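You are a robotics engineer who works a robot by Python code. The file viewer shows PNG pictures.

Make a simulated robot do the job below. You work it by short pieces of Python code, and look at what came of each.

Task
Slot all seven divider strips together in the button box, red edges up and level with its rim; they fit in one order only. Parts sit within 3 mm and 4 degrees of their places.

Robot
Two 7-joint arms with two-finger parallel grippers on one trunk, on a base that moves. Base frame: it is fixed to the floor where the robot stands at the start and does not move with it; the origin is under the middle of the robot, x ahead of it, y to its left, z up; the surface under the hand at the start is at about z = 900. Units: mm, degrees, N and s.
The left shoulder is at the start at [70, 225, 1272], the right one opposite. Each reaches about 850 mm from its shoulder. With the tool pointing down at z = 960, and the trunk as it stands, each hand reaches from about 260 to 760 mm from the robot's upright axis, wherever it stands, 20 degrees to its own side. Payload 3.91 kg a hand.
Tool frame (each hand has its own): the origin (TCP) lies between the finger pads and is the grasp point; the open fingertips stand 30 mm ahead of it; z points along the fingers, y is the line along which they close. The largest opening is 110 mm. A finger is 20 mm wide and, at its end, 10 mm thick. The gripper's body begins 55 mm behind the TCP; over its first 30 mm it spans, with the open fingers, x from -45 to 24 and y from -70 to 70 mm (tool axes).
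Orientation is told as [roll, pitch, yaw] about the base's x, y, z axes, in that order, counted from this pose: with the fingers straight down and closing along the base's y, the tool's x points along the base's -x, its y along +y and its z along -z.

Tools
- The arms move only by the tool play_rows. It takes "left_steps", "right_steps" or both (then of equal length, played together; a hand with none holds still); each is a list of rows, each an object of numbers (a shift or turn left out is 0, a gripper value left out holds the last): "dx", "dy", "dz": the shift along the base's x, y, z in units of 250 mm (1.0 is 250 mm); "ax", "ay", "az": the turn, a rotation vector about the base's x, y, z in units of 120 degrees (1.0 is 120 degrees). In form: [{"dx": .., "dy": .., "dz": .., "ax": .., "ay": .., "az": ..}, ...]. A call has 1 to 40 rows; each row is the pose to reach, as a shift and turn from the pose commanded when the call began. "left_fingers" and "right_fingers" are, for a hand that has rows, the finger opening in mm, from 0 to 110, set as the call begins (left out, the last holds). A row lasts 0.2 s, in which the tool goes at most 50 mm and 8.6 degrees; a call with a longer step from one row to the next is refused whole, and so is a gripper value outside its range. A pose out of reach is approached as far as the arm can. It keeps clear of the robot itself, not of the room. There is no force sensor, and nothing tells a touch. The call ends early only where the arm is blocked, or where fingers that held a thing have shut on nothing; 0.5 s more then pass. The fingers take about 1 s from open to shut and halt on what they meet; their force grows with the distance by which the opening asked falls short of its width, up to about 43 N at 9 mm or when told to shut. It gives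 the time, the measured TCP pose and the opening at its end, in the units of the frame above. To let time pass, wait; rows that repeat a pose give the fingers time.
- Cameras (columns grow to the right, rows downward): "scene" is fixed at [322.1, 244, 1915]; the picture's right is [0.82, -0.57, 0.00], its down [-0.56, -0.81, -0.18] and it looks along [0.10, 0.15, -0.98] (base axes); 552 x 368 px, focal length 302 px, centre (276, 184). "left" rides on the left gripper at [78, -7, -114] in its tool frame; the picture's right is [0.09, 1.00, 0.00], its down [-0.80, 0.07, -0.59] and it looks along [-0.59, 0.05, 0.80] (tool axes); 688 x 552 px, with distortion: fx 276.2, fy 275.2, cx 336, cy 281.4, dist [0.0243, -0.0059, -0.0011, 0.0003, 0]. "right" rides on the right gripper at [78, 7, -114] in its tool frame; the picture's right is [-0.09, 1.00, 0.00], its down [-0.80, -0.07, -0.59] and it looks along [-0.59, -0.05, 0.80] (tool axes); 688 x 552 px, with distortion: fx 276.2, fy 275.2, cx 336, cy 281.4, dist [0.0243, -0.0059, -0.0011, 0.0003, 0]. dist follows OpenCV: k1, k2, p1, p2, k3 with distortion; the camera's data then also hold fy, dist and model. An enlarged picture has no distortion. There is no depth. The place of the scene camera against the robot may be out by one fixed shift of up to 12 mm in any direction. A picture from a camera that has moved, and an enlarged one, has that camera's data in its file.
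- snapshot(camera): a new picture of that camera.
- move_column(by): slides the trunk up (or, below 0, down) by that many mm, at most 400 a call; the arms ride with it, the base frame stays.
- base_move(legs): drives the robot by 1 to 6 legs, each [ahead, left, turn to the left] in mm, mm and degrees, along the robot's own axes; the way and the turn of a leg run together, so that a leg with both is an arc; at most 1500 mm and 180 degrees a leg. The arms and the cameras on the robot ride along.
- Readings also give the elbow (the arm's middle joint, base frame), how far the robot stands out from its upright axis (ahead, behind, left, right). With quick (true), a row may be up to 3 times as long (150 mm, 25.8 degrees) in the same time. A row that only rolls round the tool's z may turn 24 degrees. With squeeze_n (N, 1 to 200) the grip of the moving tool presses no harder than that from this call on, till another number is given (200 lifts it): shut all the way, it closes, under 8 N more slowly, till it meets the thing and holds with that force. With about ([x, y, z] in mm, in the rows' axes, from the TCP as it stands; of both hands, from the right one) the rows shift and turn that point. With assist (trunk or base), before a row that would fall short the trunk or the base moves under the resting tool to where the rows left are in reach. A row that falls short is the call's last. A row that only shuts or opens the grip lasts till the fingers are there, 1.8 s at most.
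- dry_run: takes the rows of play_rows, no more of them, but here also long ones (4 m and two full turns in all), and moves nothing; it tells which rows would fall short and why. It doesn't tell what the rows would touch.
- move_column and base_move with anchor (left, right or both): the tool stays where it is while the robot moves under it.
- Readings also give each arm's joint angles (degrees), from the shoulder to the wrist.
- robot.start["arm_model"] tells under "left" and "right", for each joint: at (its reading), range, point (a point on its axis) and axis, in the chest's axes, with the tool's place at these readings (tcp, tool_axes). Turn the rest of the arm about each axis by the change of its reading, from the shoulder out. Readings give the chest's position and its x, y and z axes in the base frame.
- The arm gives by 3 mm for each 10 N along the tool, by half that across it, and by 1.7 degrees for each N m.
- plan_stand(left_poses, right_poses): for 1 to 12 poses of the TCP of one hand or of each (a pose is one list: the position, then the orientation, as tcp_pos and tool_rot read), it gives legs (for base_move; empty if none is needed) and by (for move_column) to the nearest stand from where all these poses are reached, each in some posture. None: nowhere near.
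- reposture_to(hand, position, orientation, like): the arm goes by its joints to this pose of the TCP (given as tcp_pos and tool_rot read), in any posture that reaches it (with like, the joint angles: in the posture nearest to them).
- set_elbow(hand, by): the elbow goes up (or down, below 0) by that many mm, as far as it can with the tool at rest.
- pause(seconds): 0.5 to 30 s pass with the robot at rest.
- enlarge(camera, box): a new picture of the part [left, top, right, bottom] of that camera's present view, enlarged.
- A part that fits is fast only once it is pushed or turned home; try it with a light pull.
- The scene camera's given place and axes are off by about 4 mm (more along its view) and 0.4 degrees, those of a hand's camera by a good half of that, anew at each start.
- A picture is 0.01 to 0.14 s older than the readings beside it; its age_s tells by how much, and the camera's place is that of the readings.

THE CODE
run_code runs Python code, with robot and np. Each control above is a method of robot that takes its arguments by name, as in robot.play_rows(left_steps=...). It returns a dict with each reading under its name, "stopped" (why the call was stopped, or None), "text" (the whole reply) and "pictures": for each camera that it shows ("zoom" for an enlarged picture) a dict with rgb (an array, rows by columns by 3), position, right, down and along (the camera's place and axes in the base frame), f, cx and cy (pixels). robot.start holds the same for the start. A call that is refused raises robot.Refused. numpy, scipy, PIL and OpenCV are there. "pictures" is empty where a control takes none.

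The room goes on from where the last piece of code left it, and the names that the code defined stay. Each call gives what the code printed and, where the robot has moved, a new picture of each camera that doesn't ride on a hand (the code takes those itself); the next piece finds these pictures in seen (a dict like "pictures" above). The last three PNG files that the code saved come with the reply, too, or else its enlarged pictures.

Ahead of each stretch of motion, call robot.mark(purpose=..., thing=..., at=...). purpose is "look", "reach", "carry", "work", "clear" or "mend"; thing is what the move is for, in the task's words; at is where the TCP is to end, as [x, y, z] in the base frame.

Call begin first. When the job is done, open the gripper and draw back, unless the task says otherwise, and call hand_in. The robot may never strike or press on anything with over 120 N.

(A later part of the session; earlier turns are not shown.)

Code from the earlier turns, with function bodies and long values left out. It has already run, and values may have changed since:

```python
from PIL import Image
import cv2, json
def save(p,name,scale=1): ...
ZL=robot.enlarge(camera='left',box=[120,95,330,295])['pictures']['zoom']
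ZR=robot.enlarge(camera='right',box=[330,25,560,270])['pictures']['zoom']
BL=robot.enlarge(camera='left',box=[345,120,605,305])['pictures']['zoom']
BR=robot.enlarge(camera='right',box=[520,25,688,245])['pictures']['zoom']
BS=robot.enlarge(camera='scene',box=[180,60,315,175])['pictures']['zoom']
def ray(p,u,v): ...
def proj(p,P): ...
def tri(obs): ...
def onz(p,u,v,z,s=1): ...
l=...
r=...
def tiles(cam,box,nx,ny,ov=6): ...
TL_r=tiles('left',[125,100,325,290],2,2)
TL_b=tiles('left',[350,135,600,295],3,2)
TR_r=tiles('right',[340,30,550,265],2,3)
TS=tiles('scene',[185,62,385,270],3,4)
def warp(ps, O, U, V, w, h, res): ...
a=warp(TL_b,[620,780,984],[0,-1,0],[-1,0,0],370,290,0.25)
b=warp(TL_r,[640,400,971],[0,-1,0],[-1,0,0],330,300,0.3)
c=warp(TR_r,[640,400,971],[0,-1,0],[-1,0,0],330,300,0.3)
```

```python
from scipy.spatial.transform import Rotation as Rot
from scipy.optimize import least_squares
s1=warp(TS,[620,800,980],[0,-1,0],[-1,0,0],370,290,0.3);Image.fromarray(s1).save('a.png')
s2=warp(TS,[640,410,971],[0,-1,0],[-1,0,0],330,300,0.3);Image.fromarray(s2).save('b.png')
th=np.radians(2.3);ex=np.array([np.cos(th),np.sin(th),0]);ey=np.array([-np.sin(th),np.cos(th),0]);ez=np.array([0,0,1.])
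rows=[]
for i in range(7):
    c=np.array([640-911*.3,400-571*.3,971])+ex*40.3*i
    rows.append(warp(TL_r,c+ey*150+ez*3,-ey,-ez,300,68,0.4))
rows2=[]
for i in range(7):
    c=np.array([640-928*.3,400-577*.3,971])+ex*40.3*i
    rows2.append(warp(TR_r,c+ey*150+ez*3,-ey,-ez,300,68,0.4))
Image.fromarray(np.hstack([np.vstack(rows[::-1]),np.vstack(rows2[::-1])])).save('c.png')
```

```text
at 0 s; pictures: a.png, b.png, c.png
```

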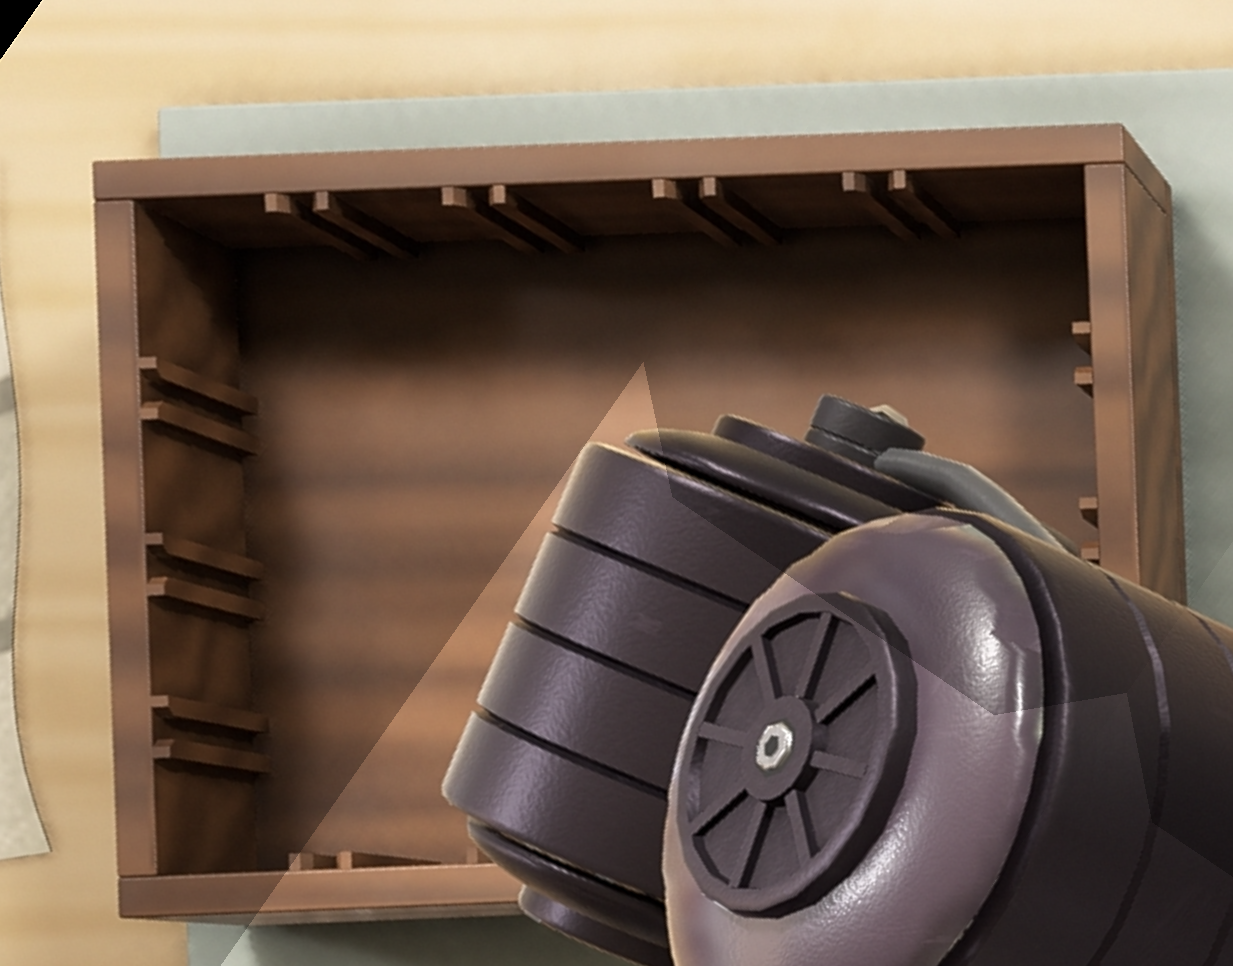

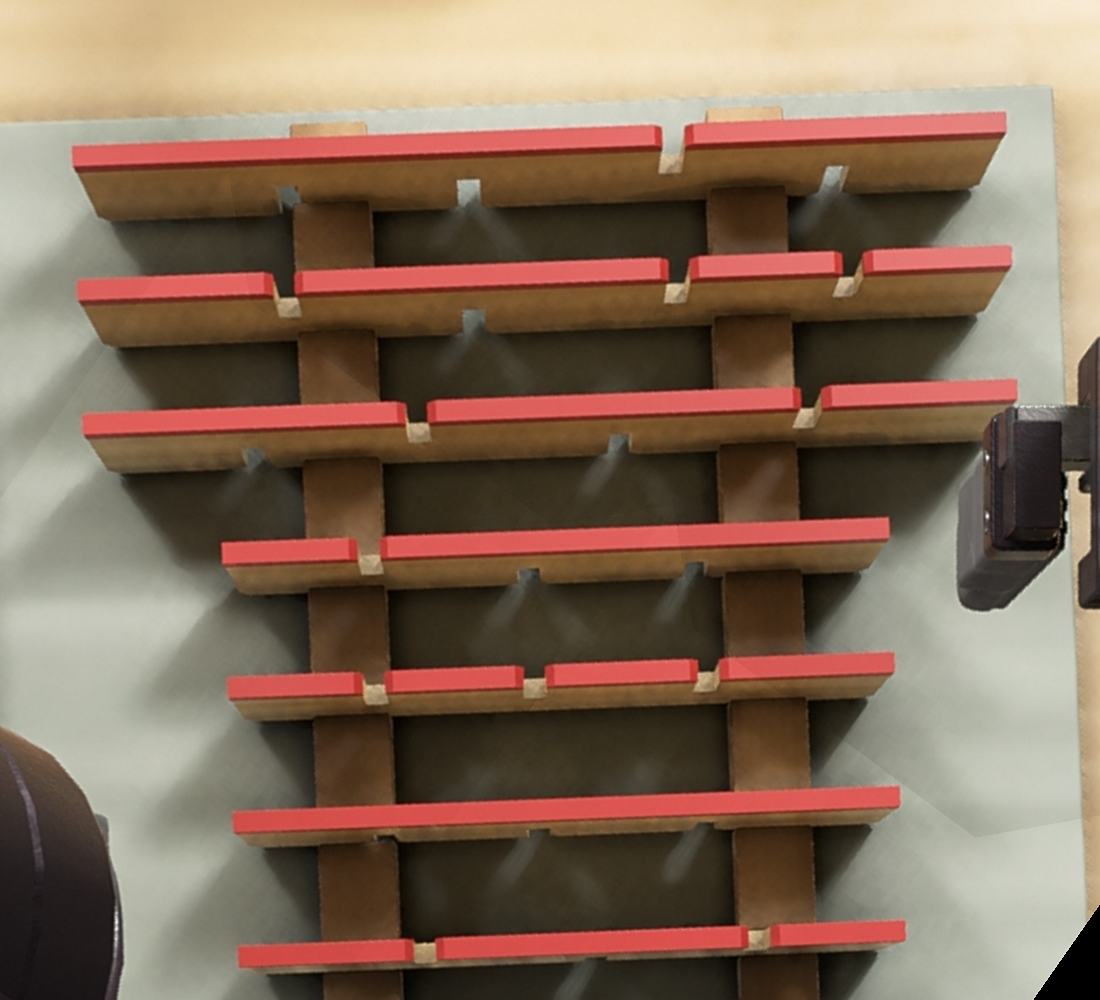

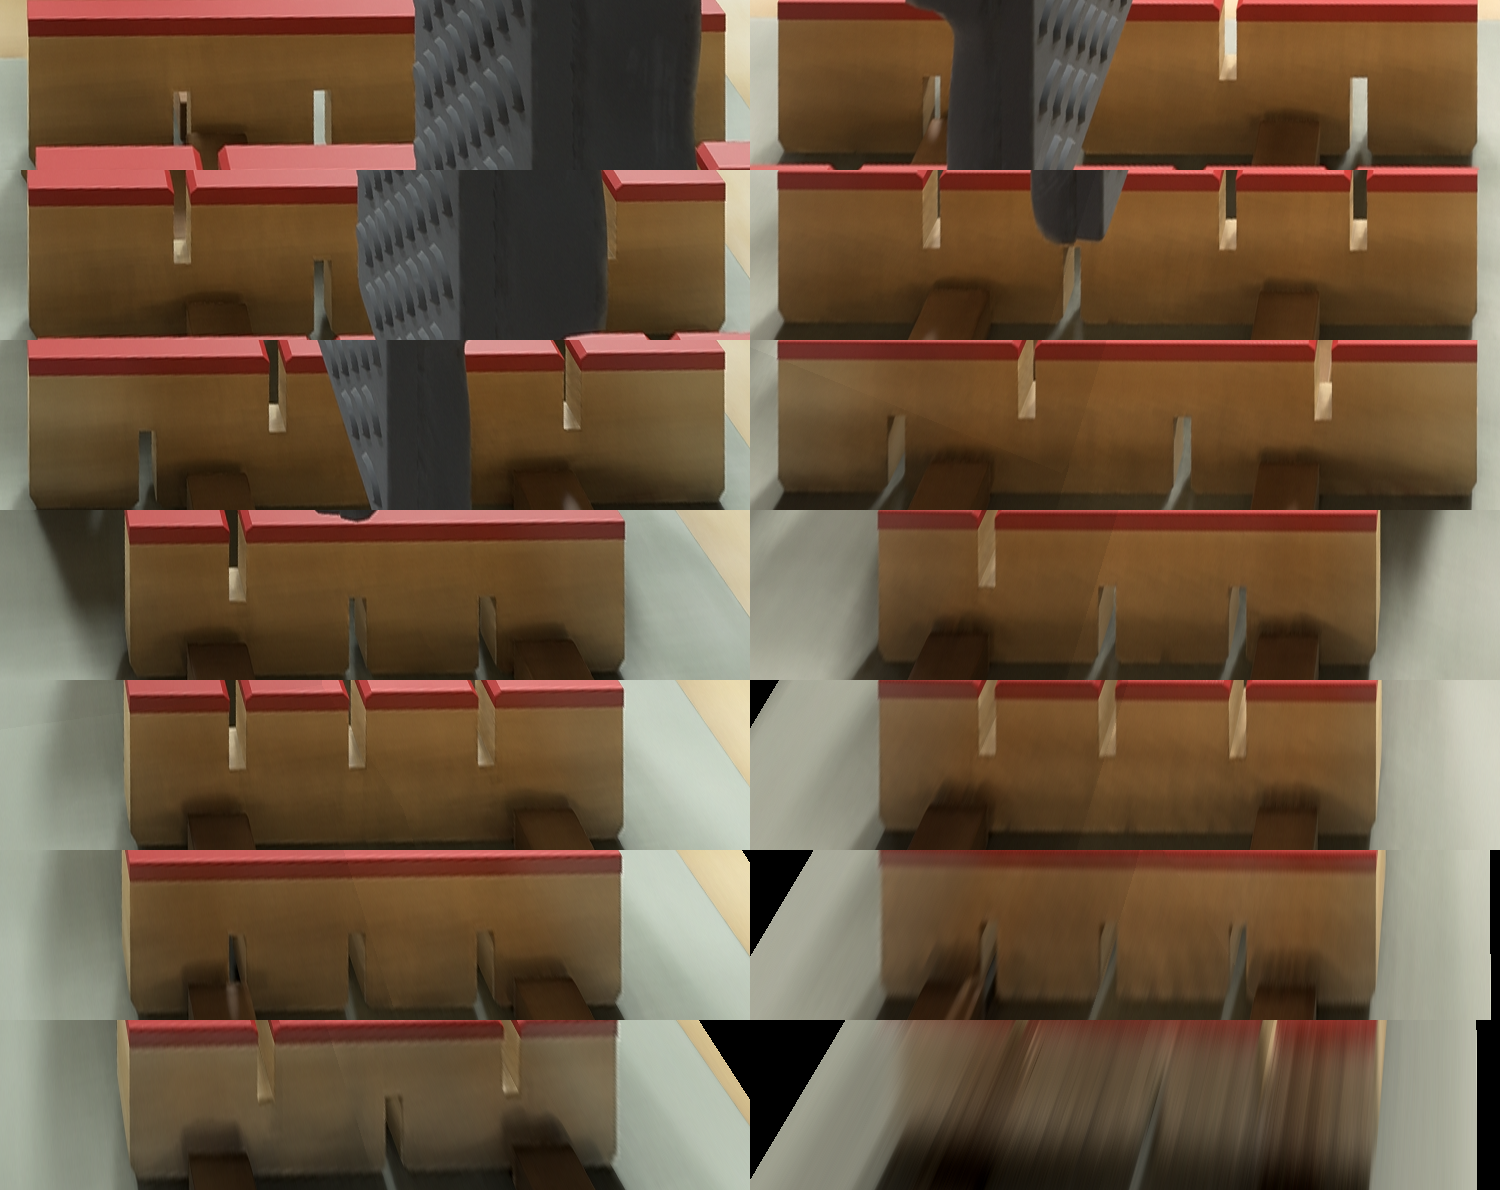

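```python
R0m=np.diag([-1.,1,-1])
def toolR(rot): return Rot.from_euler('xyz',rot,degrees=True).as_matrix()@R0m
def camR(p): 
    M=np.stack([p['right'],p['down'],p['along']],1);U,_,Vt=np.linalg.svd(M);return U@Vt
def rv(v): return Rot.from_rotvec(np.radians(v)).as_matrix()
TR_b=tiles('right',[545,30,688,240],1,2)
views=[dict(cam='left',pics=TL_r+TL_b),dict(cam='right',pics=TR_r+TR_b),dict(cam='scene',pics=TS)]
# parameters: name -> [value, prior mean, prior sd]
PAR={}
def addp(n,v,sd): PAR[n]=[float(v),float(v),sd]
for n,v,sd in [('rx',367,20),('ry',228,20),('rz',970,20),('rth',2.3,3),('sp',40,1),('Ls',199,3),('Ll',279,3),('T',6,.5),
  ('bx',471,20),('by',595,20),('bz',980,20),('bth',2.3,3),('W',200,4),('L',280,4),('wt',12,1)]: addp(n,v,sd)
for i in range(7): addp(f'sx{i}',0,.15);addp(f'sy{i}',0,.15)
for c,(a,b) in dict(left=(1.5,.2),right=(1.5,.2),scene=(7,.35)).items():
    for k in range(3): addp(f'{c}t{k}',0,a);addp(f'{c}r{k}',0,b)
def addview_pars(i):
    for k in range(3): addp(f'v{i}t{k}',0,.3);addp(f'v{i}r{k}',0,.07)
for i in range(3): addview_pars(i)
def cur(): return {k:v[0] for k,v in PAR.items()}
def g3(q,n): return np.array([q.get(n+'0',0),q.get(n+'1',0),q.get(n+'2',0)])
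def vpose(q,i,v=None):
    v=v or views[i];p=v['pics'][0];R=camR(p);c=v['cam']
    o=np.array(p['position'])+R@g3(q,c+'t');R2=R@rv(g3(q,c+'r'))
    return o+g3(q,f'v{i}t'),rv(g3(q,f'v{i}r'))@R2
def corr(i,q=None,v=None):
    q=q or cur();v=v or views[i];o,R=vpose(q,i,v)
    return [dict(p,position=o,right=R[:,0],down=R[:,1],along=R[:,2]) for p in v['pics']]
def axes(t):
    t=np.radians(t);return np.array([np.cos(t),np.sin(t),0]),np.array([-np.sin(t),np.cos(t),0])
def strip_c(q,i):
    ex,ey=axes(q['rth']);return np.array([q['rx'],q['ry'],q['rz']])+ex*(q['sp']*i+q[f'sx{i}'])+ey*q[f'sy{i}']
def rect(q,name):
    if name[0]=='s':
        i=int(name[1]);ex,ey=axes(q['rth']);return strip_c(q,i),ex,ey,q['T']/2,(q['Ls'] if i<4 else q['Ll'])/2
    ex,ey=axes(q['bth']);c=np.array([q['bx'],q['by'],q['bz']]);e=q['wt'] if name=='bo' else 0
    return c,ex,ey,q['W']/2+e,q['L']/2+e
def corner(q,name,sx,sy):
    c,ex,ey,a,b=rect(q,name);return c+ex*a*sx+ey*b*sy
def side(q,name,k):
    c,ex,ey,a,b=rect(q,name)
    n,d,h,l=[(ex,ey,a,b),(-ex,ey,a,b),(ey,ex,b,a),(-ey,ex,b,a)][k]
    return c+n*h,d,n,l
def nd(i,P):
    p=views[i]['pics'][0];d=camR(p).T@(np.array(P)-p['position']);return d/np.linalg.norm(d)
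def rp(O,res,u,v): return [O[0]-res*v,O[1]-res*u,O[2]]
pts=[]
O=[640,400,971]
for i,l in enumerate([[(76,115),(998,73),(240,904),(901,876)],[(76,117),(1013,81),(242,921),(911,895)],[(73,146),(1005,112),(239,947),(905,921)]]):
    for (n,sx,sy),uv in zip([('s6',1,1),('s6',1,-1),('s0',1,1),('s0',1,-1)],l): pts.append((i,n,sx,sy,nd(i,rp(O,.3,*uv))))
for (sx,sy),uv in zip([(1,1),(1,-1),(-1,-1),(-1,1)],[(121,176),(1319,121),(1358,1003),(159,1059)]): pts.append((0,'bo',sx,sy,nd(0,rp([620,780,984],.25,*uv))))
for (sx,sy),uv in zip([(1,1),(1,-1),(-1,1)],[(93,162),(1122,123),(119,917)]): pts.append((2,'bo',sx,sy,nd(2,rp([620,800,980],.3,*uv))))
for (sx,sy),uv in zip([(-1,-1),(1,-1)],[(1020,87),(696,868)]): pts.append((1,'bo',sx,sy,nd(1,onz(BR,*uv,980,1.7))))
EDG=[]  # (view, name, side, dirs Nx3)
EXTRA=[]
def solve(use_pts=False,verbose=True):
    names=list(PAR);x0=np.array([PAR[n][0] for n in names]);mu=np.array([PAR[n][1] for n in names]);sd=np.array([PAR[n][2] for n in names])
    def f(x):
        q=dict(zip(names,x));vp=[vpose(q,i) for i in range(len(views))];r=[(x-mu)/sd]
        if use_pts:
            for i,n,sx,sy,d in pts:
                o,R=vp[i];r.append(np.cross(R@d,corner(q,n,sx,sy)-o)/.4)
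        cache={}
        for i,n,k,D in EDG:
            if (n,k) not in cache: cache[n,k]=side(q,n,k)
            o,R=vp[i];c,d,_,_=cache[n,k];w=c-o
            m=np.array([w[1]*d[2]-w[2]*d[1],w[2]*d[0]-w[0]*d[2],w[0]*d[1]-w[1]*d[0]]);m/=np.linalg.norm(m)
            Dw=D@R.T;rng=(c[2]-o[2])/Dw[:,2]
            r.append((Dw@m)*rng/(.15*np.sqrt(max(1,len(D)/2.5))))
        for e in EXTRA: r.append(e(q))
        return np.concatenate(r)
    s=least_squares(f,x0,x_scale=sd,loss='soft_l1',f_scale=2.,max_nfev=25)
    for n,v in zip(names,s.x): PAR[n][0]=v
    global SD;SD=dict(zip(names,np.sqrt(np.diag(np.linalg.inv(s.jac.T@s.jac)))))
    if verbose:
        print('cost',round(s.cost,1),'n',len(s.fun))
        print(' '.join(f'{n}={PAR[n][0]:.2f}({SD[n]:.2f})' for n in names if n[0]!='v' and n[:2] not in('sx','sy')))
solve(True)
def sample(ps,P):
    sh=P.shape[:-1];P=P.reshape(-1,3);best=None;bm=2
    for p in ps:
        if ((P-p['position'])@p['along']).min()<10: continue
        uv=proj(p,P);H,W=p['rgb'].shape[:2]
        m=min(uv[:,0].min(),W-1-uv[:,0].max(),uv[:,1].min(),H-1-uv[:,1].max())
        if m>2 and m+p['f']>bm: bm=m+p['f'];best=(p,uv.astype(np.float32))
    if best is None: return None
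    p,uv=best
    return cv2.remap(np.asarray(p['rgb']).astype(np.uint8,copy=False),uv[:,0].reshape(sh),uv[:,1].reshape(sh),cv2.INTER_LINEAR).astype(float)
from scipy.ndimage import gaussian_filter1d
def isred(c): return c[0]>140 and c[0]>1.45*c[1] and abs(c[1]-c[2])<28
def isrim(c): return c[0]>60 and c[0]>1.15*c[1] and c[0]>1.2*c[2] and not isred(c)
def isgrip(c): return c.max()<110 and c[2]>0.93*c[0] and c[2]>0.95*c[1]
def findedge(ps,P,d,n,rng,ok,half=1.5,minc=25):
    s=np.arange(-rng-1.2,rng+1.2001,.1);a=np.linspace(-half,half,9)
    S=sample(ps,P+s[:,None,None]*n+a[None,:,None]*d)
    if S is None: return None
    pr=S.mean(1);g=np.linalg.norm(gaussian_filter1d(pr,2,axis=0,order=1),axis=1)
    k=12+np.argmax(g[12:-12])
    if k<=12 or k>=len(s)-13: return None
    ci,co=pr[k-10:k-6].mean(0),pr[k+7:k+11].mean(0)
    if np.linalg.norm(ci-co)<minc or not ok(ci,co): return None
    dk=.5*(g[k-1]-g[k+1])/(g[k-1]-2*g[k]+g[k+1]);return s[k]+.1*dk
def detect(i,names,rng=1.5,pr=False):
    global EDG
    q=cur();ps=corr(i);o,R=vpose(q,i);EDG=[e for e in EDG if not(e[0]==i and e[1] in names)]
    for nme in names:
        for k in range(4):
            c,d,n,l=side(q,nme,k)
            if nme=='bi': n=-n
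            ts=np.linspace(-l+6,l-6,int(l/5)) if l>10 else [0]
            ok=(lambda a,b:isred(a) and not isgrip(b) and (not isred(b) or b[0]<a[0]-20)) if nme[0]=='s' else (lambda a,b:isrim(a) and not isgrip(b))
            F=[(t,findedge(ps,c+d*t,d,n,rng,ok)) for t in ts];F=np.array([f for f in F if f[1] is not None])
            if len(F)==0 or (l>10 and len(F)<4): continue
            if l>10:
                from scipy.stats import theilslopes
                a,b=theilslopes(F[:,1],F[:,0],method='joint')[:2];F=F[abs(F[:,1]-a*F[:,0]-b)<.2]
                if len(F)<4: continue
            D=(c+F[:,:1]*d+F[:,1:]*n-o)@R;EDG.append((i,nme,k,D/np.linalg.norm(D,axis=1)[:,None]))
            if pr: print(f'{nme}.{k}:{len(F)}:{F[:,1].mean():.2f}',end=' ')
    if pr: print()
ALL=[f's{i}' for i in range(7)]+['bo','bi']
for it in range(2):
    for i in range(3): detect(i,ALL,1.5 if it==0 else 1.0,it==1)
    solve()
print([round(PAR[f'sx{i}'][0],2) for i in range(7)],[round(PAR[f'sy{i}'][0],2) for i in range(7)])
```

```text
cost 86.3 n 128
rx=365.92(2.00) ry=226.33(1.43) rz=970.18(3.20) rth=2.24(0.16) sp=40.12(0.23) Ls=199.46(1.13) Ll=278.94(1.52) T=6.00(0.50) bx=471.82(2.34) by=599.17(2.47) bz=981.44(3.26) bth=2.31(0.16) W=199.20(1.85) L=282.02(2.21) wt=12.15(0.86) leftt0=-0.95(1.41) leftr0=0.19(0.14) leftt1=0.40(1.28) leftr1=0.04(0.13) leftt2=-5.83(2.58) leftr2=0.26(0.14) rightt0=0.54(1.37) rightr0=0.12(0.16) rightt1=-0.16(1.28) rightr1=-0.01(0.15) rightt2=3.75(2.50) rightr2=-0.02(0.14) scenet0=-12.57(4.90) scener0=-0.42(0.24) scenet1=-8.12(4.24) scener1=1.35(0.30) scenet2=15.58(3.64) scener2=-0.13(0.16)
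cost 40.6 n 1108
rx=366.88(1.63) ry=226.94(1.28) rz=970.52(2.88) rth=2.25(0.14) sp=40.17(0.20) Ls=200.10(0.99) Ll=279.81(1.38) T=6.23(0.04) bx=472.95(2.03) by=598.30(2.18) bz=982.10(2.85) bth=2.26(0.14) W=201.54(1.02) L=282.13(1.46) wt=11.53(0.09) leftt0=-1.15(1.39) leftr0=0.04(0.09) leftt1=-0.08(1.15) leftr1=0.03(0.11) leftt2=-5.01(2.20) leftr2=0.26(0.13) rightt0=1.62(1.47) rightr0=0.02(0.09) rightt1=-0.05(1.15) rightr1=-0.08(0.11) rightt2=3.34(2.18) rightr2=-0.05(0.12) scenet0=2.75(2.77) scener0=-0.16(0.12) scenet1=2.00(2.22) scener1=0.70(0.15) scenet2=4.73(3.18) scener2=-0.11(0.15)
s0.0:18:-0.01 s0.1:18:-0.05 s0.2:1:0.38 s0.3:1:0.09 s1.0:20:-0.06 s1.1:20:-0.06 s1.2:1:0.35 s1.3:1:0.03 s2.0:17:-0.04 s2.1:17:-0.06 s2.2:1:-0.53 s2.3:1:-0.12 s3.0:16:-0.05 s3.1:18:-0.05 s3.2:1:-0.34 s3.3:1:-0.28 s4.0:17:-0.03 s4.1:19:-0.04 s4.2:1:0.00 s4.3:1:0.12 s5.0:14:-0.04 s5.1:16:-0.00 s5.2:1:0.25 s5.3:1:0.07 s6.0:15:-0.03 s6.1:16:-0.02 s6.2:1:0.15 s6.3:1:-0.01 bo.0:18:0.04 bo.1:30:-0.11 bo.2:20:0.14 bo.3:21:-0.02 bi.0:14:-0.56 bi.1:16:-0.13 bi.2:19:0.13 bi.3:14:-0.15 
s0.0:18:0.02 s0.1:11:0.01 s0.2:1:-0.07 s0.3:1:0.02 s1.0:20:-0.04 s1.1:20:-0.01 s1.2:1:-0.11 s1.3:1:0.04 s2.0:17:-0.00 s2.1:17:-0.00 s2.2:1:0.03 s2.3:1:-0.10 s3.0:19:0.00 s3.1:19:-0.03 s3.2:1:0.15 s3.3:1:0.19 s4.0:25:-0.01 s4.1:25:-0.00 s4.2:1:0.03 s4.3:1:-0.07 s5.0:20:0.02 s5.1:21:-0.01 s5.2:1:0.03 s5.3:1:-0.03 s6.0:16:-0.02 s6.1:17:-0.09 s6.2:1:-0.03 s6.3:1:-0.04 bo.0:15:-0.06 bo.3:22:0.06 bi.0:11:-0.22 bi.3:10:0.08 
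s0.0:17:0.12 s0.1:17:-0.00 s0.2:1:-0.47 s0.3:1:-0.20 s1.0:19:0.05 s1.1:20:0.01 s1.2:1:-0.42 s1.3:1:-0.22 s2.0:16:0.08 s2.1:18:0.06 s2.2:1:-0.16 s2.3:1:-0.37 s3.0:19:0.08 s3.1:19:0.06 s3.2:1:0.04 s3.3:1:-0.39 s4.0:24:0.08 s4.1:25:0.08 s4.2:1:0.02 s4.3:1:0.01 s5.0:24:0.10 s5.1:24:0.07 s5.2:1:0.15 s5.3:1:-0.01 s6.0:26:-0.07 s6.1:26:-0.02 s6.2:1:0.07 s6.3:1:0.00 bo.0:30:-0.05 bo.1:9:-0.11 bo.2:22:0.10 bo.3:14:-0.07 bi.0:23:-0.06 bi.1:9:0.00 bi.2:19:0.09 bi.3:10:0.14 
cost 59.9 n 1253
rx=366.89(1.60) ry=226.87(1.26) rz=971.18(2.84) rth=2.26(0.14) sp=40.12(0.20) Ls=199.63(0.97) Ll=279.59(1.36) T=6.22(0.04) bx=472.80(1.99) by=597.65(2.15) bz=982.88(2.82) bth=2.28(0.14) W=201.31(1.00) L=281.62(1.42) wt=11.43(0.07) leftt0=-1.15(1.38) leftr0=0.04(0.08) leftt1=0.09(1.14) leftr1=0.01(0.10) leftt2=-4.97(2.18) leftr2=0.25(0.13) rightt0=1.52(1.44) rightr0=-0.01(0.09) rightt1=-0.23(1.15) rightr1=-0.05(0.11) rightt2=3.29(2.16) rightr2=-0.05(0.12) scenet0=2.58(2.05) scener0=-0.24(0.11) scenet1=0.85(1.92) scener1=0.71(0.12) scenet2=5.06(3.07) scener2=-0.11(0.15)
[np.float64(-0.03), np.float64(0.01), np.float64(0.0), np.float64(0.01), np.float64(0.01), np.float64(0.02), np.float64(-0.03)] [np.float64(0.03), np.float64(0.03), np.float64(-0.06), np.float64(-0.1), np.float64(0.01), np.float64(0.05), np.float64(0.04)]
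at 0 s; pictures: 040_zoom.png, 041_zoom.png
```

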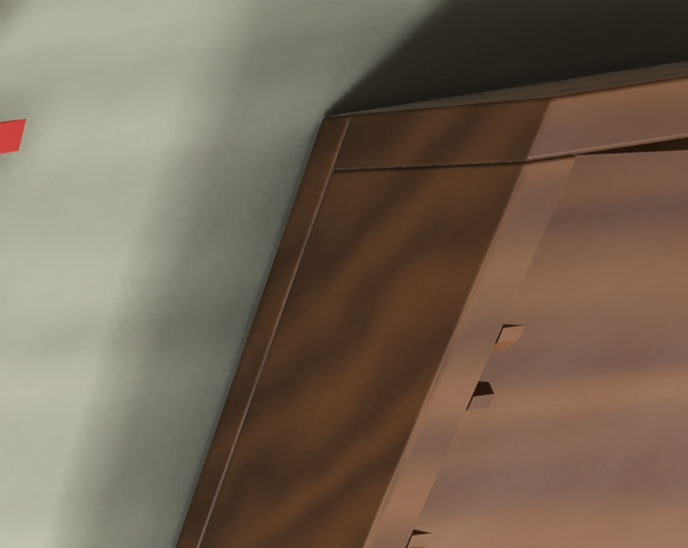

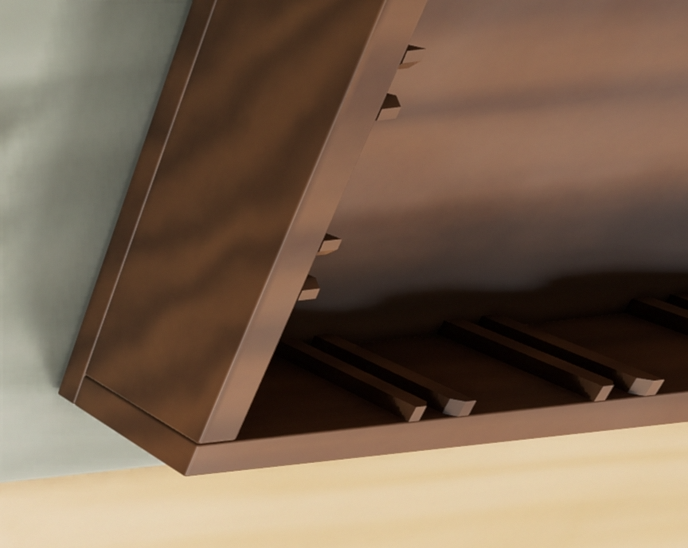

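```python
PAR['leftt2'][2]=4;PAR['rightt2'][2]=4;PAR['leftt0'][2]=2;PAR['leftt1'][2]=2;PAR['rightt0'][2]=2;PAR['rightt1'][2]=2
solve()
AM=robot.start['arm_model']['left'];CH=np.array(robot.start['chest position']);CA=np.array(robot.start['chest axes']).T
def fk(j,all=False):
    T=np.eye(4);P=[]
    for k in range(7):
        a=np.array(AM['axis'][k]);a=a/np.linalg.norm(a);p=np.array(AM['point'][k]);P.append(CH+CA@(T[:3,:3]@p+T[:3,3]))
        R=rv(a*(j[k]-AM['at'][k]));M=np.eye(4);M[:3,:3]=R;M[:3,3]=p-R@p;T=T@M
    pos=CH+CA@(T[:3,:3]@AM['tcp']+T[:3,3]);R=CA@T[:3,:3]@np.array(AM['tool_axes']).T
    return (pos,R,P) if all else (pos,R)
print(fk(AM['at']))
ST=robot.start
def mkrows(poses,p0,y0):
    return [dict(dx=float(p[0]-p0[0])/250,dy=float(p[1]-p0[1])/250,dz=float(p[2]-p0[2])/250,az=float(p[3]-y0)/120) for p in poses]
q=cur();bex,bey=axes(q['bth']);bc=np.array([q['bx'],q['by'],q['bz']])
Py=[140-47.3,140-99.3,140-161.8,140-218.3];Qx=[-100+43.2,-100+91.5,-100+143.7]
p0=np.array(ST['left_tcp_pos'])
def tryit(i,y1,tgt,y2):
    a=strip_c(q,i)
    W=[[*(a+[0,0,100]),y1],[*a,y1],[*(a+[0,0,100]),y1],[*((a+tgt)/2+[0,0,100]),(y1+y2)/2],[*(tgt+[0,0,90]),y2],[*tgt,y2]]
    r=robot.dry_run(left_steps=mkrows(W,p0,0));print(i+1,y1,y2,r['text'])
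    return r
r=tryit(2,-87.7,bc+bey*Py[2],2.3);print(r.keys())
tryit(2,92.3,bc+bey*Py[2],182.3)
tryit(5,-87.7,bc+bex*Qx[1],92.3)
tryit(5,-87.7,bc+bex*Qx[1],-267.7)
tryit(5,92.3,bc+bex*Qx[1],-87.7)
tryit(0,-87.7,bc+bey*Py[0],-177.7)
tryit(0,92.3,bc+bey*Py[0],2.3)
tryit(4,-87.7,bc+bex*Qx[2],-87.7)
tryit(4,92.3,bc+bex*Qx[2],92.3)
tryit(3,-87.7,bc+bey*Py[3],2.3)
tryit(6,-87.7,bc+bex*Qx[0],92.3)
tryit(6,-87.7,bc+bex*Qx[0],-267.7)
tryit(1,-87.7,bc+bey*Py[1],2.3)
```

```text
cost 54.7 n 1253
rx=366.48(2.19) ry=226.91(1.57) rz=972.08(3.58) rth=2.32(0.14) sp=40.08(0.21) Ls=199.44(1.05) Ll=279.32(1.46) T=6.22(0.05) bx=471.93(2.52) by=597.47(2.45) bz=983.78(3.55) bth=2.34(0.15) W=201.14(1.07) L=281.40(1.51) wt=11.42(0.08) leftt0=-1.37(1.70) leftr0=0.05(0.08) leftt1=0.04(1.46) leftr1=0.04(0.11) leftt2=-5.79(3.07) leftr2=0.21(0.13) rightt0=1.62(1.73) rightr0=-0.01(0.09) rightt1=-0.16(1.47) rightr1=-0.01(0.11) rightt2=2.82(3.08) rightr2=-0.09(0.12) scenet0=2.53(2.41) scener0=-0.23(0.11) scenet1=1.18(2.16) scener1=0.69(0.12) scenet2=4.94(3.61) scener2=-0.16(0.15)
(array([ 366.5,  392.2, 1271.3]), array([[-1.,  0.,  0.],
       [ 0.,  1.,  0.],
       [-0.,  0., -1.]]))
3 -87.7 2.3 every row is in reach
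dict_keys(['stopped', 'text', 'every row is in reach', 'pictures'])
3 92.3 182.3 left hand would fall short: row 1, 2, 3, 4, 5, 6 (row 1: joint 5, 7 at its end (1 is at the shoulder); short by 154.0 mm and 53.0 degrees; another posture of the arm reaches the last pose; with assist the robot looks for a place from which the rows are in reach)
6 -87.7 92.3 left hand would fall short: row 2, 3, 6 (row 2: joint 1, 2 at its end (1 is at the shoulder); short by 80.0 mm and 0.0 degrees; another posture of the arm reaches the last pose; with assist the robot looks for a place from which the rows are in reach)
6 -87.7 -267.7 left hand would fall short: row 2, 3 (row 2: joint 1, 2 at its end (1 is at the shoulder); short by 80.0 mm and 0.0 degrees; another posture of the arm reaches the last pose; with assist the robot looks for a place from which the rows are in reach)
6 92.3 -87.7 left hand would fall short: row 1, 2, 3, 4 (row 1: joint 5, 7 at its end (1 is at the shoulder); short by 171.0 mm and 49.0 degrees; another posture of the arm reaches the last pose; with assist the robot looks for a place from which the rows are in reach)
1 -87.7 -177.7 every row is in reach
1 92.3 2.3 left hand would fall short: row 1, 2, 3, 4 (row 1: joint 5, 7 at its end (1 is at the shoulder); short by 154.0 mm and 54.0 degrees; another posture of the arm reaches the last pose; with assist the robot looks for a place from which the rows are in reach)
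5 -87.7 -87.7 every row is in reach
5 92.3 92.3 left hand would fall short: row 1, 2, 3, 4, 5, 6 (row 1: joint 5, 7 at its end (1 is at the shoulder); short by 164.0 mm and 51.0 degrees; another posture of the arm reaches the last pose; with assist the robot looks for a place from which the rows are in reach)
4 -87.7 2.3 every row is in reach
7 -87.7 92.3 left hand would fall short: row 1, 2, 3, 4, 5, 6 (row 1: joint 1, 2, 5 at its end (1 is at the shoulder); short by 43.0 mm and 11.0 degrees; another posture of the arm reaches the last pose; with assist the robot looks for a place from which the rows are in reach)
7 -87.7 -267.7 left hand would fall short: row 1, 2, 3, 4 (row 1: joint 1, 2, 5 at its end (1 is at the shoulder); short by 43.0 mm and 11.0 degrees; another posture of the arm reaches the last pose; with assist the robot looks for a place from which the rows are in reach)
2 -87.7 2.3 every row is in reach
at 0 s; pictures: scene
```

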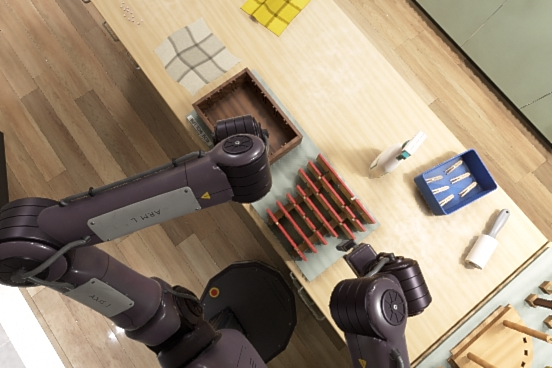

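```python
LIM=np.array(AM['range']);AX=np.array(AM['axis']);AX/=np.linalg.norm(AX,axis=1)[:,None];PT=np.array(AM['point']);AT=np.array(AM['at'])
def skew(a): return np.array([[0,-a[2],a[1]],[a[2],0,-a[0]],[-a[1],a[0],0]])
KK=[skew(a) for a in AX];KK2=[k@k for k in KK];TA=np.array(AM['tool_axes']).T;TP=np.array(AM['tcp'])
def fkJ(j):
    R=np.eye(3);t=np.zeros(3);P=[];A=[]
    for k in range(7):
        P.append(R@PT[k]+t);A.append(R@AX[k]);a=np.radians(j[k]-AT[k]);r=np.eye(3)+np.sin(a)*KK[k]+(1-np.cos(a))*KK2[k]
        t=t+R@(PT[k]-r@PT[k]);R=R@r
    p=R@TP+t;P=np.array(P);A=np.array(A)
    return p,R@TA,np.vstack([np.cross(A,p-P).T,A.T*200])*np.pi/180,P
def ik(pos,yaw,j,off=(0,0,0),it=60):
    pt=CA.T@(np.array(pos)-CH-off-[3,3,-3]);Rt=CA.T@toolR([0,0,yaw]);j=np.array(j,float)
    for n in range(it):
        p,R,J,P=fkJ(j);e=np.r_[pt-p,200*Rot.from_matrix(Rt@R.T).as_rotvec()]
        Ji=J.T@np.linalg.inv(J@J.T+1e-2*np.eye(6));d=Ji@e
        if n<it-8:
            g=8*(np.exp(-(j-LIM[:,0])/15)-np.exp(-(LIM[:,1]-j)/15));g[6]=0;d+=g-Ji@J@g
        d*=min(1,15/abs(d).max());j=j+d;j[:6]=np.clip(j[:6],LIM[:6,0],LIM[:6,1])
    j[6]=(j[6]+180)%360-180
    return j,np.linalg.norm(e),min((j-LIM[:,0])[:6].min(),(LIM[:,1]-j)[:6].min()),CH+off+CA@P[3]
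poses={'s1':(strip_c(q,0),-87.7),'s1u':(strip_c(q,0)+[0,0,100],-87.7),'s7':(strip_c(q,6),-87.7),'s7u':(strip_c(q,6)+[0,0,100],-87.7),'P1':(bc+bey*Py[0]+bex*17,2.3),'P4':(bc+bey*Py[3],2.3),'Q1':(bc+bex*Qx[0],92.3),'Q2':(bc+bex*Qx[1],92.3),'Q3':(bc+bex*Qx[2],-87.7)}
rng=np.random.default_rng(0)
for dz in (100,0,-100,-200):
    print('dz',dz)
    for n,(p,y) in poses.items():
        sols=[]
        for t in range(14):
            j,e,m,el=ik(p,y,AT if t==0 else rng.uniform(LIM[:,0],LIM[:,1]),(0,0,dz),80)
            if e<1: sols.append((m,j,el))
        out=[]
        for m,j,el in sorted(sols,key=lambda s:-s[0]):
            if all(abs(j-o)[:6].max()>40 for o in out): out.append(j);print('  ',n,round(m),j.round(),el.round())
```

```text
dz 100
   s1 21 [  92.   54. -121.  118.  -63.  -13.   63.] [ 261.  458. 1369.]
   s1 0 [-66. 142.  28. 120. -41.  -4.  73.] [ 301.  400. 1456.]
   s1u 13 [ 113.   57. -124.  128.  -71.    1.   70.] [ 241.  465. 1432.]
   s1u 12 [-49. 135.  33. 130. -54.   7.  75.] [ 248.  429. 1504.]
   s7 20 [  88.   23. -119.   54.  -64.   15.   38.] [ 354.  325. 1353.]
   s7 16 [  35.    1.  -10.   62.   44.  -99. -125.] [ 261.  227. 1140.]
   s7 4 [ 92. -19. 129.  57.  57.  22. 138.] [ 360.  141. 1372.]
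   s7 1 [ 67.  23. -67.  43. -83. -24.  16.] [ 335.  327. 1272.]
   s7u 17 [ 104.   25. -126.   65.  -67.   24.   44.] [ 345.  336. 1428.]
   s7u 2 [107. -21. 134.  68.  60.  29. 134.] [ 348.  131. 1446.]
   s7u 2 [  36.   -1.    4.   77.   -7. -113.  -84.] [ 265.  222. 1143.]
   P1 26 [ 46.  38.  31.  28.   5. -85. -50.] [ 248.  419. 1226.]
   P4 23 [  95.    9.  124.   72.   58.   15. -171.] [ 365.  285. 1389.]
   P4 18 [  89.   66. -115.   69.  -66.    8.   97.] [ 209.  492. 1363.]
   P4 11 [  21.   13.   36.   80.   -7. -104.  -29.] [ 188.  305. 1108.]
   P4 3 [-63. 131.   7.  78. -31.  29. 124.] [ 258.  448. 1448.]
   Q1 24 [ 95.  20. 123.  70.  59.  16. -91.] [ 346.  345. 1387.]
   Q1 17 [  85.   77. -110.   67.  -67.    8.  175.] [ 158.  512. 1359.]
   Q1 11 [  18.   19.   43.   78.    6. -104.   41.] [ 169.  334. 1111.]
   Q1 10 [ -56.  126.   -7.   77.  -24.   31. -152.] [ 227.  469. 1454.]
   Q2 23 [ 92.  23. 124.  56.  61.  20. -81.] [ 341.  357. 1370.]
   Q2 16 [  84.   66. -110.   53.  -68.   13.  172.] [ 211.  490. 1351.]
   Q2 14 [  27.   22.   45.   66.  -26. -101.   69.] [ 207.  350. 1136.]
   Q2 14 [  26.   24.   31.   65.   28. -101.   27.] [ 204.  354. 1137.]
   Q3 22 [  41.   26.   24.   45.   42.  -93. -164.] [ 260.  361. 1183.]
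   Q3 22 [ 38.  30.  36.  45. -42. -93. -92.] [ 238.  387. 1183.]
   Q3 20 [  84.   49. -124.   31.  -64.   30.   -7.] [ 279.  439. 1341.]
   Q3 15 [ 86.  31. 132.  32.  63.  31. 110.] [ 319.  392. 1343.]
dz 0
   s1 13 [ 112.   57. -123.  128.  -71.    1.   70.] [ 241.  466. 1332.]
   s1 12 [-49. 135.  33. 130. -54.   7.  75.] [ 248.  429. 1404.]
   s1u 11 [-31. 133.  36. 133. -62.  24.  76.] [ 194.  436. 1447.]
   s1u 8 [ 135.   55. -127.  132.  -76.   20.   73.] [ 208.  462. 1396.]
   s7 18 [ 104.   25. -127.   65.  -66.   24.   44.] [ 345.  336. 1329.]
   s7 2 [107. -21. 134.  68.  60.  29. 134.] [ 348.  131. 1345.]
   s7 2 [  36.    2.   -2.   77.    8. -113.  -94.] [ 265.  234. 1043.]
   s7u 12 [ 117.   23. -131.   68.  -72.   34.   43.] [ 328.  329. 1390.]
   s7u 4 [120. -19. 137.  70.  65.  39. 135.] [ 327.  137. 1404.]
   P1 18 [ 53.  46.  34.  29. -49. -97.  -3.] [ 242.  448. 1167.]
   P4 24 [ 112.    7.  123.   81.   57.   27. -177.] [ 350.  278. 1373.]
   P4 20 [-45. 127.   8.  83. -50.  30. 114.] [ 215.  462. 1390.]
   P4 6 [ 110.   69. -123.   75.  -78.   10.   98.] [ 190.  499. 1305.]
   Q1 29 [ -34.  117.   -2.   80.  -55.   28. -171.] [ 164.  491. 1376.]
   Q1 26 [112.  18. 119.  79.  58.  27. -97.] [ 334.  334. 1370.]
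   Q1 0 [ 100.   81. -107.   71.  -84.    4.  173.] [ 137.  518. 1279.]
   Q2 24 [110.  21. 123.  67.  59.  32. -89.] [ 333.  347. 1355.]
   Q2 19 [ -47.  128.   -0.   71.  -43.   39. -162.] [ 220.  462. 1383.]
   Q2 6 [ 107.   69. -123.   60.  -78.   14.  173.] [ 193.  498. 1300.]
   Q2 1 [  28.   27.   32.   76.   14. -114.   39.] [ 209.  371. 1050.]
   Q3 16 [106.  27. 131.  51.  58.  41.  99.] [ 325.  373. 1334.]
   Q3 8 [ 101.   54. -128.   40.  -76.   26.  -10.] [ 261.  457. 1298.]
   Q3 7 [-59. 137.  -3.  60. -29.  50.  30.] [ 269.  429. 1370.]
   Q3 6 [  38.   28.   27.   63.    8. -109. -134.] [ 245.  375. 1080.]
dz -100
   s1 11 [-31. 133.  36. 133. -62.  24.  76.] [ 194.  436. 1348.]
   s1 8 [ 135.   55. -127.  132.  -76.   20.   73.] [ 208.  462. 1296.]
   s1u 10 [-14. 137.  37. 130. -67.  43.  72.] [ 141.  422. 1389.]
   s1u 3 [ 154.   51. -128.  128.  -81.   38.   69.] [ 170.  448. 1348.]
   s7 12 [ 117.   23. -131.   68.  -72.   34.   43.] [ 328.  328. 1290.]
   s7 4 [120. -19. 137.  70.  65.  39. 135.] [ 327.  138. 1305.]
   s7u 7 [ 129.   16. -140.   63.  -77.   49.   38.] [ 309.  297. 1343.]
   P1 10 [-54. 137. -19.  46. -20.  68. 118.] [ 255.  435. 1285.]
   P1 9 [-55. 138. -33.  46.  21.  68. 151.] [ 258.  432. 1285.]
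   P1 4 [121.  43. 143.  40.  40.  68. 167.] [ 261.  438. 1268.]
   P1 3 [  68.   45.   -3.   28.   58. -112.  -96.] [ 275.  437. 1112.]
   P1 3 [  66.   46.   37.   30.  -56. -112.    2.] [ 259.  450. 1107.]
   P1 3 [  55.   42.   31.   47.  -14. -112.  -35.] [ 258.  432. 1062.]
   P4 24 [127.   6. 123.  84.  55.  40. 180.] [ 313.  275. 1344.]
   P4 16 [-31. 131.   5.  83. -60.  38. 110.] [ 191.  448. 1334.]
   Q1 29 [ 129.   17.  118.   83.   54.   42. -102.] [ 295.  327. 1346.]
   Q1 19 [ -20.  128.  -11.   82.  -59.   39. -171.] [ 152.  464. 1336.]
   Q2 24 [126.  20. 123.  72.  55.  46. -94.] [ 300.  343. 1328.]
   Q2 15 [ -34.  132.   -3.   71.  -56.   46. -169.] [ 201.  449. 1326.]
   Q3 16 [121.  26. 131.  55.  57.  53.  95.] [ 302.  369. 1300.]
   Q3 7 [-47. 140.  -3.  59. -46.  56.  18.] [ 252.  420. 1312.]
dz -200
   s1 11 [-14. 136.  37. 129. -68.  42.  72.] [ 142.  423. 1287.]
   s1 3 [ 154.   51. -128.  128.  -81.   38.   69.] [ 170.  448. 1248.]
   s1u 1 [ -2. 146.  36. 119. -73.  60.  61.] [  98.  384. 1327.]
   s7 7 [ 129.   16. -140.   63.  -77.   49.   38.] [ 309.  297. 1243.]
   P1 11 [-50. 136. -36.  34.  41.  82. 169.] [ 242.  440. 1195.]
   P1 6 [-47. 141. -27.  42. -19.  80. 118.] [ 250.  419. 1217.]
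   P1 3 [133.  41. 144.  39.  28.  81. 158.] [ 243.  430. 1210.]
   P4 23 [ 140.    7.  124.   81.   57.   55. -177.] [ 270.  279. 1292.]
   P4 6 [-24. 141.   0.  78. -67.  51. 104.] [ 184.  412. 1279.]
   Q1 28 [142.  16. 117.  80.  54.  57. -99.] [ 251.  322. 1293.]
   Q1 10 [ -17.  137.  -12.   76.  -68.   51. -179.] [ 151.  433. 1274.]
   Q2 17 [ 144.   21.  130.   72.   37.   65. -105.] [ 242.  347. 1288.]
   Q2 5 [ -29.  142.  -10.   66.  -61.   59. -175.] [ 203.  413. 1268.]
   Q3 12 [134.  28. 135.  53.  52.  70.  94.] [ 266.  376. 1244.]
at 0 s; pictures: none, as the robot has not moved
```

```python
def ikb(p,y,j,stand,it=50):
    dx,dy,t,dz=stand
    pp=rv([0,0,-t])@(np.array(p)-[dx,dy,0]);return ik(pp,y-t,j,(0,0,dz),it)
poses['P1u']=(poses['P1'][0]+[0,0,80],2.3);poses['Q3u']=(poses['Q3'][0]+[0,0,80],-87.7);poses['Q1u']=(poses['Q1'][0]+[0,0,80],92.3);poses['P4u']=(poses['P4'][0]+[0,0,80],2.3)
seedA=[95,50,-122,70,-66,15,60];seedB=[-45,130,5,80,-45,30,60]
res=[]
import time;t0=time.time()
for nm,seed,dys,ts,dzs in (('A',seedA,(0,80,160),(0,10,20),(0,60,120)),('B',seedB,(0,60,120),(-15,-25,-35),(-50,0,50,100))):
  for dy in dys:
    for t in ts:
      for dz in dzs:
        ms={};j7={}
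        for n,(p,y) in poses.items():
            j,e,m,el=ikb(p,y,seed,(0,dy,t,dz),35);ms[n]=m if e<1 else -e;j7[n]=int(j[6])
        w=min(ms,key=ms.get);res.append((round(ms[w]),nm,dy,t,dz,w,j7['Q1'],j7['Q2'],j7['s7']))
for nm in 'AB':
    for r in sorted([r for r in res if r[1]==nm],reverse=True)[:18]: print(r)
print(time.time()-t0)
```

```text
(8, 'A', 80, 10, 120, 's7', -172, -175, 45)
(7, 'A', 160, 0, 120, 'Q1u', -159, -160, 49)
(6, 'A', 80, 0, 120, 'Q1u', -172, -173, 44)
(5, 'A', 80, 10, 60, 'Q1u', -170, -172, 42)
(3, 'A', 160, 10, 0, 'Q1u', -153, -156, 53)
(2, 'A', 160, 10, 60, 's7', -156, -158, 56)
(1, 'A', 80, 10, 0, 'Q1u', -168, -171, 44)
(-10, 'A', 160, 0, 60, 'Q1u', -157, -158, 53)
(-17, 'A', 80, 0, 60, 'Q1u', -171, -173, 48)
(-38, 'A', 160, 0, 0, 'Q1u', -155, -157, 56)
(-45, 'A', 0, 0, 120, 'P1u', 174, 172, 37)
(-47, 'A', 160, 10, 120, 's7', -159, -162, 64)
(-58, 'A', 80, 0, 0, 'Q1u', -171, -172, 51)
(-76, 'A', 80, 20, 60, 's7', -171, -175, 65)
(-85, 'A', 160, 20, 0, 's7', -154, -158, 77)
(-91, 'A', 0, 0, 60, 'P1u', 173, 172, 40)
(-106, 'A', 80, 20, 0, 'P1u', -168, -173, 58)
(-118, 'A', 160, 20, 60, 's7', -157, -161, 86)
(1, 'B', 60, -15, -50, 's1u', -168, -168, 62)
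(1, 'B', 0, -15, 50, 's1u', -174, 163, 60)
(1, 'B', 0, -15, -50, 's1u', -177, -178, 55)
(-2, 'B', 60, -15, 50, 'Q2', -165, 175, 66)
(-2, 'B', 60, -15, 0, 's1u', -167, -168, 63)
(-3, 'B', 0, -15, 0, 's1u', -176, -178, 57)
(-7, 'B', 120, -15, 0, 's7', -157, -158, 67)
(-9, 'B', 120, -15, -50, 's7u', -158, -158, 66)
(-9, 'B', 120, -25, 100, 's7', -155, -155, 76)
(-18, 'B', 60, -25, 100, 's1u', -161, -162, 68)
(-29, 'B', 0, -25, 100, 'P1', -167, -169, 61)
(-31, 'B', 120, -25, 50, 's1u', -158, -157, 73)
(-33, 'B', 120, -25, -50, 's1u', -162, -161, 69)
(-38, 'B', 0, -25, 50, 's1u', -172, -173, 57)
(-38, 'B', 0, -25, -50, 's1', -179, -179, 54)
(-40, 'B', 120, -15, 50, 's7', -156, -173, 70)
(-41, 'B', 120, -25, 0, 's1u', -160, -160, 71)
(-45, 'B', 0, -25, 0, 's1u', -176, -177, 55)
5.500951528549194
at 0 s; pictures: none, as the robot has not moved
```

```python
from scipy.optimize import minimize
def ikm(pos,yaw,j,stand=(0,0,0,0)):
    dx,dy,t,dz=stand
    pos=rv([0,0,-t])@(np.array(pos)-[dx,dy,dz]);yaw=yaw-t
    pt=CA.T@(pos-CH-[3,3,-3]);Rt=CA.T@toolR([0,0,yaw]);j=np.array(j,float)
    p,R,J,P=fkJ(j);j[6]+=np.degrees(Rot.from_matrix(Rt@R.T).as_rotvec()[2])
    def eq(x):
        p,R,J,P=fkJ(x[:7]);return np.r_[p-pt,200*Rot.from_matrix(R@Rt.T).as_rotvec()]
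    def ej(x): return np.hstack([fkJ(x[:7])[2],np.zeros((6,1))])
    A=np.vstack([np.eye(8)[:6],-np.eye(8)[:6]]);A[:,7]=-1;b=np.r_[-LIM[:6,0],LIM[:6,1]];b[3]=-20
    s=minimize(lambda x:-x[7],np.r_[j,0],jac=lambda x:-np.eye(8)[7],constraints=[dict(type='eq',fun=eq,jac=ej),dict(type='ineq',fun=lambda x:A@x+b,jac=lambda x:A)],method='SLSQP',options=dict(maxiter=60,ftol=1e-3))
    j=s.x[:7].copy();j[6]=(j[6]+180)%360-180
    return j,(s.x[7] if np.linalg.norm(eq(s.x))<1 else -99)
seedC=[110,10,125,75,57,30,100]
res=[];t0=time.time()
for nm,seed,dys,ts,dzs in (('A',seedA,(0,80,160,220),(-10,0,10),(0,60,120,160)),('B',seedB,(0,60,120,180),(0,-10,-20,-30),(-50,0,50,100)),('C',seedC,(-60,0,60),(-10,-20,-30),(-50,0,50))):
  for dy in dys:
    for t in ts:
      for dz in dzs:
        ms={};j7={}
        for n,(p,y) in poses.items():
            j,m=ikm(p,y,seed,(0,dy,t,dz));ms[n]=m;j7[n]=int(j[6])
            if m<-2: break
        else:
            w=min(ms,key=ms.get);res.append((round(ms[w]),nm,dy,t,dz,w,j7['Q1'],j7['Q2'],j7['s7'],[round(v) for v in ms.values()]))
print(list(poses))
for nm in 'ABC':
    for r in sorted([r for r in res if r[1]==nm],reverse=True)[:16]: print(r)
print(time.time()-t0)
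print(robot.plan_stand(left_poses=[[*map(float,p),0,0,y] for p,y in list(poses.values())[:12]])['text'])
```

```text
['s1', 's1u', 's7', 's7u', 'P1', 'P4', 'Q1', 'Q2', 'Q3', 'P1u', 'Q3u', 'Q1u', 'P4u']
(17, 'A', 160, -10, 160, 'P1u', -160, -160, 55, [26, 21, 26, 22, 30, 28, 30, 29, 28, 17, 18, 37, 17])
(16, 'A', 80, 0, 160, 'P1', -169, -170, 45, [26, 22, 23, 22, 16, 28, 29, 28, 27, 20, 20, 17, 20])
(16, 'A', 80, -10, 160, 's1u', -171, -171, 48, [27, 16, 27, 22, 24, 29, 31, 30, 29, 19, 18, 38, 16])
(14, 'A', 160, 0, 160, 's7', -157, -158, 54, [26, 24, 14, 21, 28, 27, 28, 28, 27, 20, 21, 18, 21])
(13, 'A', 220, -10, 160, 'Q1u', -150, -150, 58, [26, 24, 25, 22, 29, 28, 29, 28, 28, 16, 19, 13, 19])
(12, 'A', 160, 0, 120, 'Q1u', -156, -156, 52, [25, 25, 22, 20, 24, 24, 23, 24, 24, 16, 17, 12, 17])
(11, 'A', 80, 10, 60, 'P1u', -166, -167, 43, [24, 24, 16, 17, 13, 20, 19, 19, 19, 11, 13, 11, 15])
(11, 'A', 80, 0, 120, 'Q1u', -169, -169, 47, [24, 19, 24, 20, 21, 24, 23, 24, 24, 15, 16, 11, 16])
(9, 'A', 220, 0, 120, 's7', -146, -147, 61, [25, 26, 9, 16, 24, 24, 23, 24, 24, 16, 18, 14, 19])
(9, 'A', 220, -10, 120, 'P1u', -149, -149, 62, [25, 23, 24, 21, 23, 23, 22, 23, 24, 9, 14, 28, 14])
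(9, 'A', 160, -10, 120, 'P1u', -151, -159, 58, [24, 17, 24, 21, 24, 23, 38, 23, 24, 9, 13, 33, 11])
(9, 'A', 80, -10, 120, 'P4u', -160, -172, 51, [23, 12, 25, 20, 25, 23, 42, 23, 24, 12, 12, 34, 9])
(8, 'A', 220, 0, 60, 'Q1u', -143, -145, 52, [26, 28, 14, 16, 18, 20, 16, 18, 19, 10, 13, 8, 15])
(7, 'A', 80, 10, 120, 's7', -167, -168, 46, [25, 24, 7, 17, 7, 24, 24, 24, 22, 14, 18, 17, 19])
(5, 'A', 160, 10, 0, 's7', -150, -152, 62, [27, 28, 5, 5, 15, 18, 14, 16, 17, 9, 12, 9, 14])
(5, 'A', 160, 0, 60, 'Q1u', -155, -155, 56, [24, 22, 21, 19, 18, 19, 15, 17, 19, 9, 12, 5, 12])
(5, 'B', 0, -10, -50, 's1u', -173, -172, 49, [6, 5, 7, 6, 22, 26, 27, 28, 26, 21, 19, 20, 19])
(4, 'B', 0, -10, 0, 's7', -171, -170, 54, [8, 4, 4, 9, 12, 31, 32, 32, 22, 23, 24, 24, 24])
(2, 'B', 60, -10, -50, 's7u', -165, -164, 54, [6, 6, 2, 2, 28, 26, 26, 27, 26, 21, 19, 18, 19])
(1, 'B', 180, -30, 100, 's7', -152, -156, 86, [3, 2, 1, 12, 37, 34, 27, 33, 39, 28, 30, 16, 27])
(1, 'B', 120, -20, 50, 's1u', -161, -158, 73, [8, 1, 2, 9, 38, 34, 31, 35, 36, 30, 29, 22, 26])
(1, 'B', 120, -20, -50, 's1u', -162, -159, 65, [1, 1, 9, 8, 28, 24, 20, 24, 27, 20, 19, 13, 17])
(0, 'B', 180, -20, 0, 's7', -151, -149, 72, [8, 6, 0, 5, 31, 28, 26, 29, 31, 23, 23, 18, 22])
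(0, 'B', 120, -20, 0, 's1u', -161, -158, 68, [4, 0, 6, 11, 33, 29, 25, 29, 31, 25, 24, 18, 22])
(0, 'B', 60, -20, 100, 's7', -169, -164, 74, [11, 2, 0, 12, 30, 40, 38, 42, 39, 38, 35, 29, 32])
(-1, 'B', 180, -30, 50, 's1u', -157, -158, 80, [6, -1, 7, 16, 31, 29, 19, 27, 33, 23, 24, 12, 22])
(-1, 'B', 60, -10, 0, 's7', -163, -162, 59, [9, 5, -1, 4, 27, 30, 31, 31, 29, 26, 23, 23, 23])
(-1, 'B', 0, -10, 50, 'P1', -170, -172, 60, [12, 6, 0, 7, -1, 35, 37, 32, 12, 18, 26, 29, 28])
(-1, 'B', 0, -30, 100, 's1u', -139, -140, 62, [9, -1, 14, 30, 13, 35, 35, 37, 42, 26, 37, 22, 27])
4.558966398239136
legs: [[0.0, 150.0, 0.0], [0.0, 0.0, -15.0]]
by: 0.0
at 0 s; pictures: scene
```

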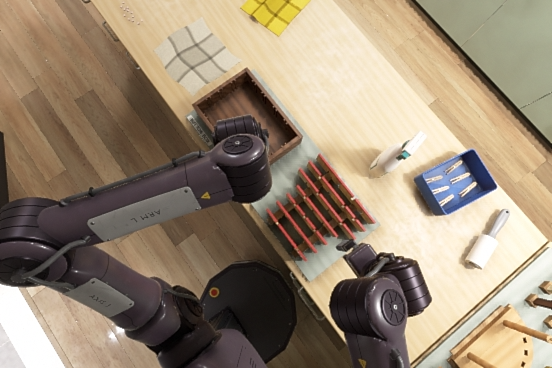

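```python
def seqW(i,y1,tgt,y2,g=0):
    a=strip_c(q,i)+bey*g
    return [[*(a+[0,0,50]),y1],[*a,y1],[*(a+[0,0,85]),y1],[*((a+tgt)/2+[0,0,90]),(y1+y2)/2],[*(tgt+[0,0,75]),y2],[*tgt,y2],[*(tgt+[0,0,55]),y2]]
jobs=[(2,-267.7,bc+bey*Py[2],-177.7),(5,-267.7,bc+bex*Qx[1],-87.7),(0,-87.7,bc+bey*Py[0]+bex*17,-177.7),(4,-87.7,bc+bex*Qx[2],-87.7),(3,-267.7,bc+bey*Py[3]+bex*17,-177.7),(6,-267.7,bc+bex*Qx[0],-87.7),(1,-87.7,bc+bey*Py[1]+bex*17,2.3)]
def dry(js,stand):
    dx,dy,t,dz=stand;W=sum([seqW(*j) for j in js],[])
    W=[[*(rv([0,0,-t])@(np.array(w[:3])-[dx,dy,dz])),w[3]-t] for w in W]
    try: return robot.dry_run(left_steps=mkrows(W,p0,0))['text'][:150]
    except robot.Refused as e: return 'refused '+str(e)
for stand in [(0,0,-8,0),(0,0,-11,0),(0,0,-14,0),(0,30,-14,0),(0,60,-18,0),(0,150,-15,0)]:
    print(stand)
    for js in (jobs[:3],jobs[2:5],jobs[4:]): print('   ',dry(js,stand))
```

```text
(0, 0, -8, 0)
    every row is in reach
    every row is in reach
    every row is in reach
(0, 0, -11, 0)
    every row is in reach
    every row is in reach
    every row is in reach
(0, 0, -14, 0)
    every row is in reach
    every row is in reach
    every row is in reach
(0, 30, -14, 0)
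    every row is in reach
    every row is in reach
    every row is in reach
(0, 60, -18, 0)
    every row is in reach
    every row is in reach
    every row is in reach
(0, 150, -15, 0)
    every row is in reach
    left hand would fall short: row 8, 10 (row 8: the arm would meet the other arm; short by 5.0 mm and 1.0 degrees; another posture of the arm reaches th
    left hand would fall short: row 9, 10 (row 9: joint 1, 2 at its end (1 is at the shoulder); short by 50.0 mm and 0.0 degrees; another posture of the a
at 0 s; pictures: scene
```

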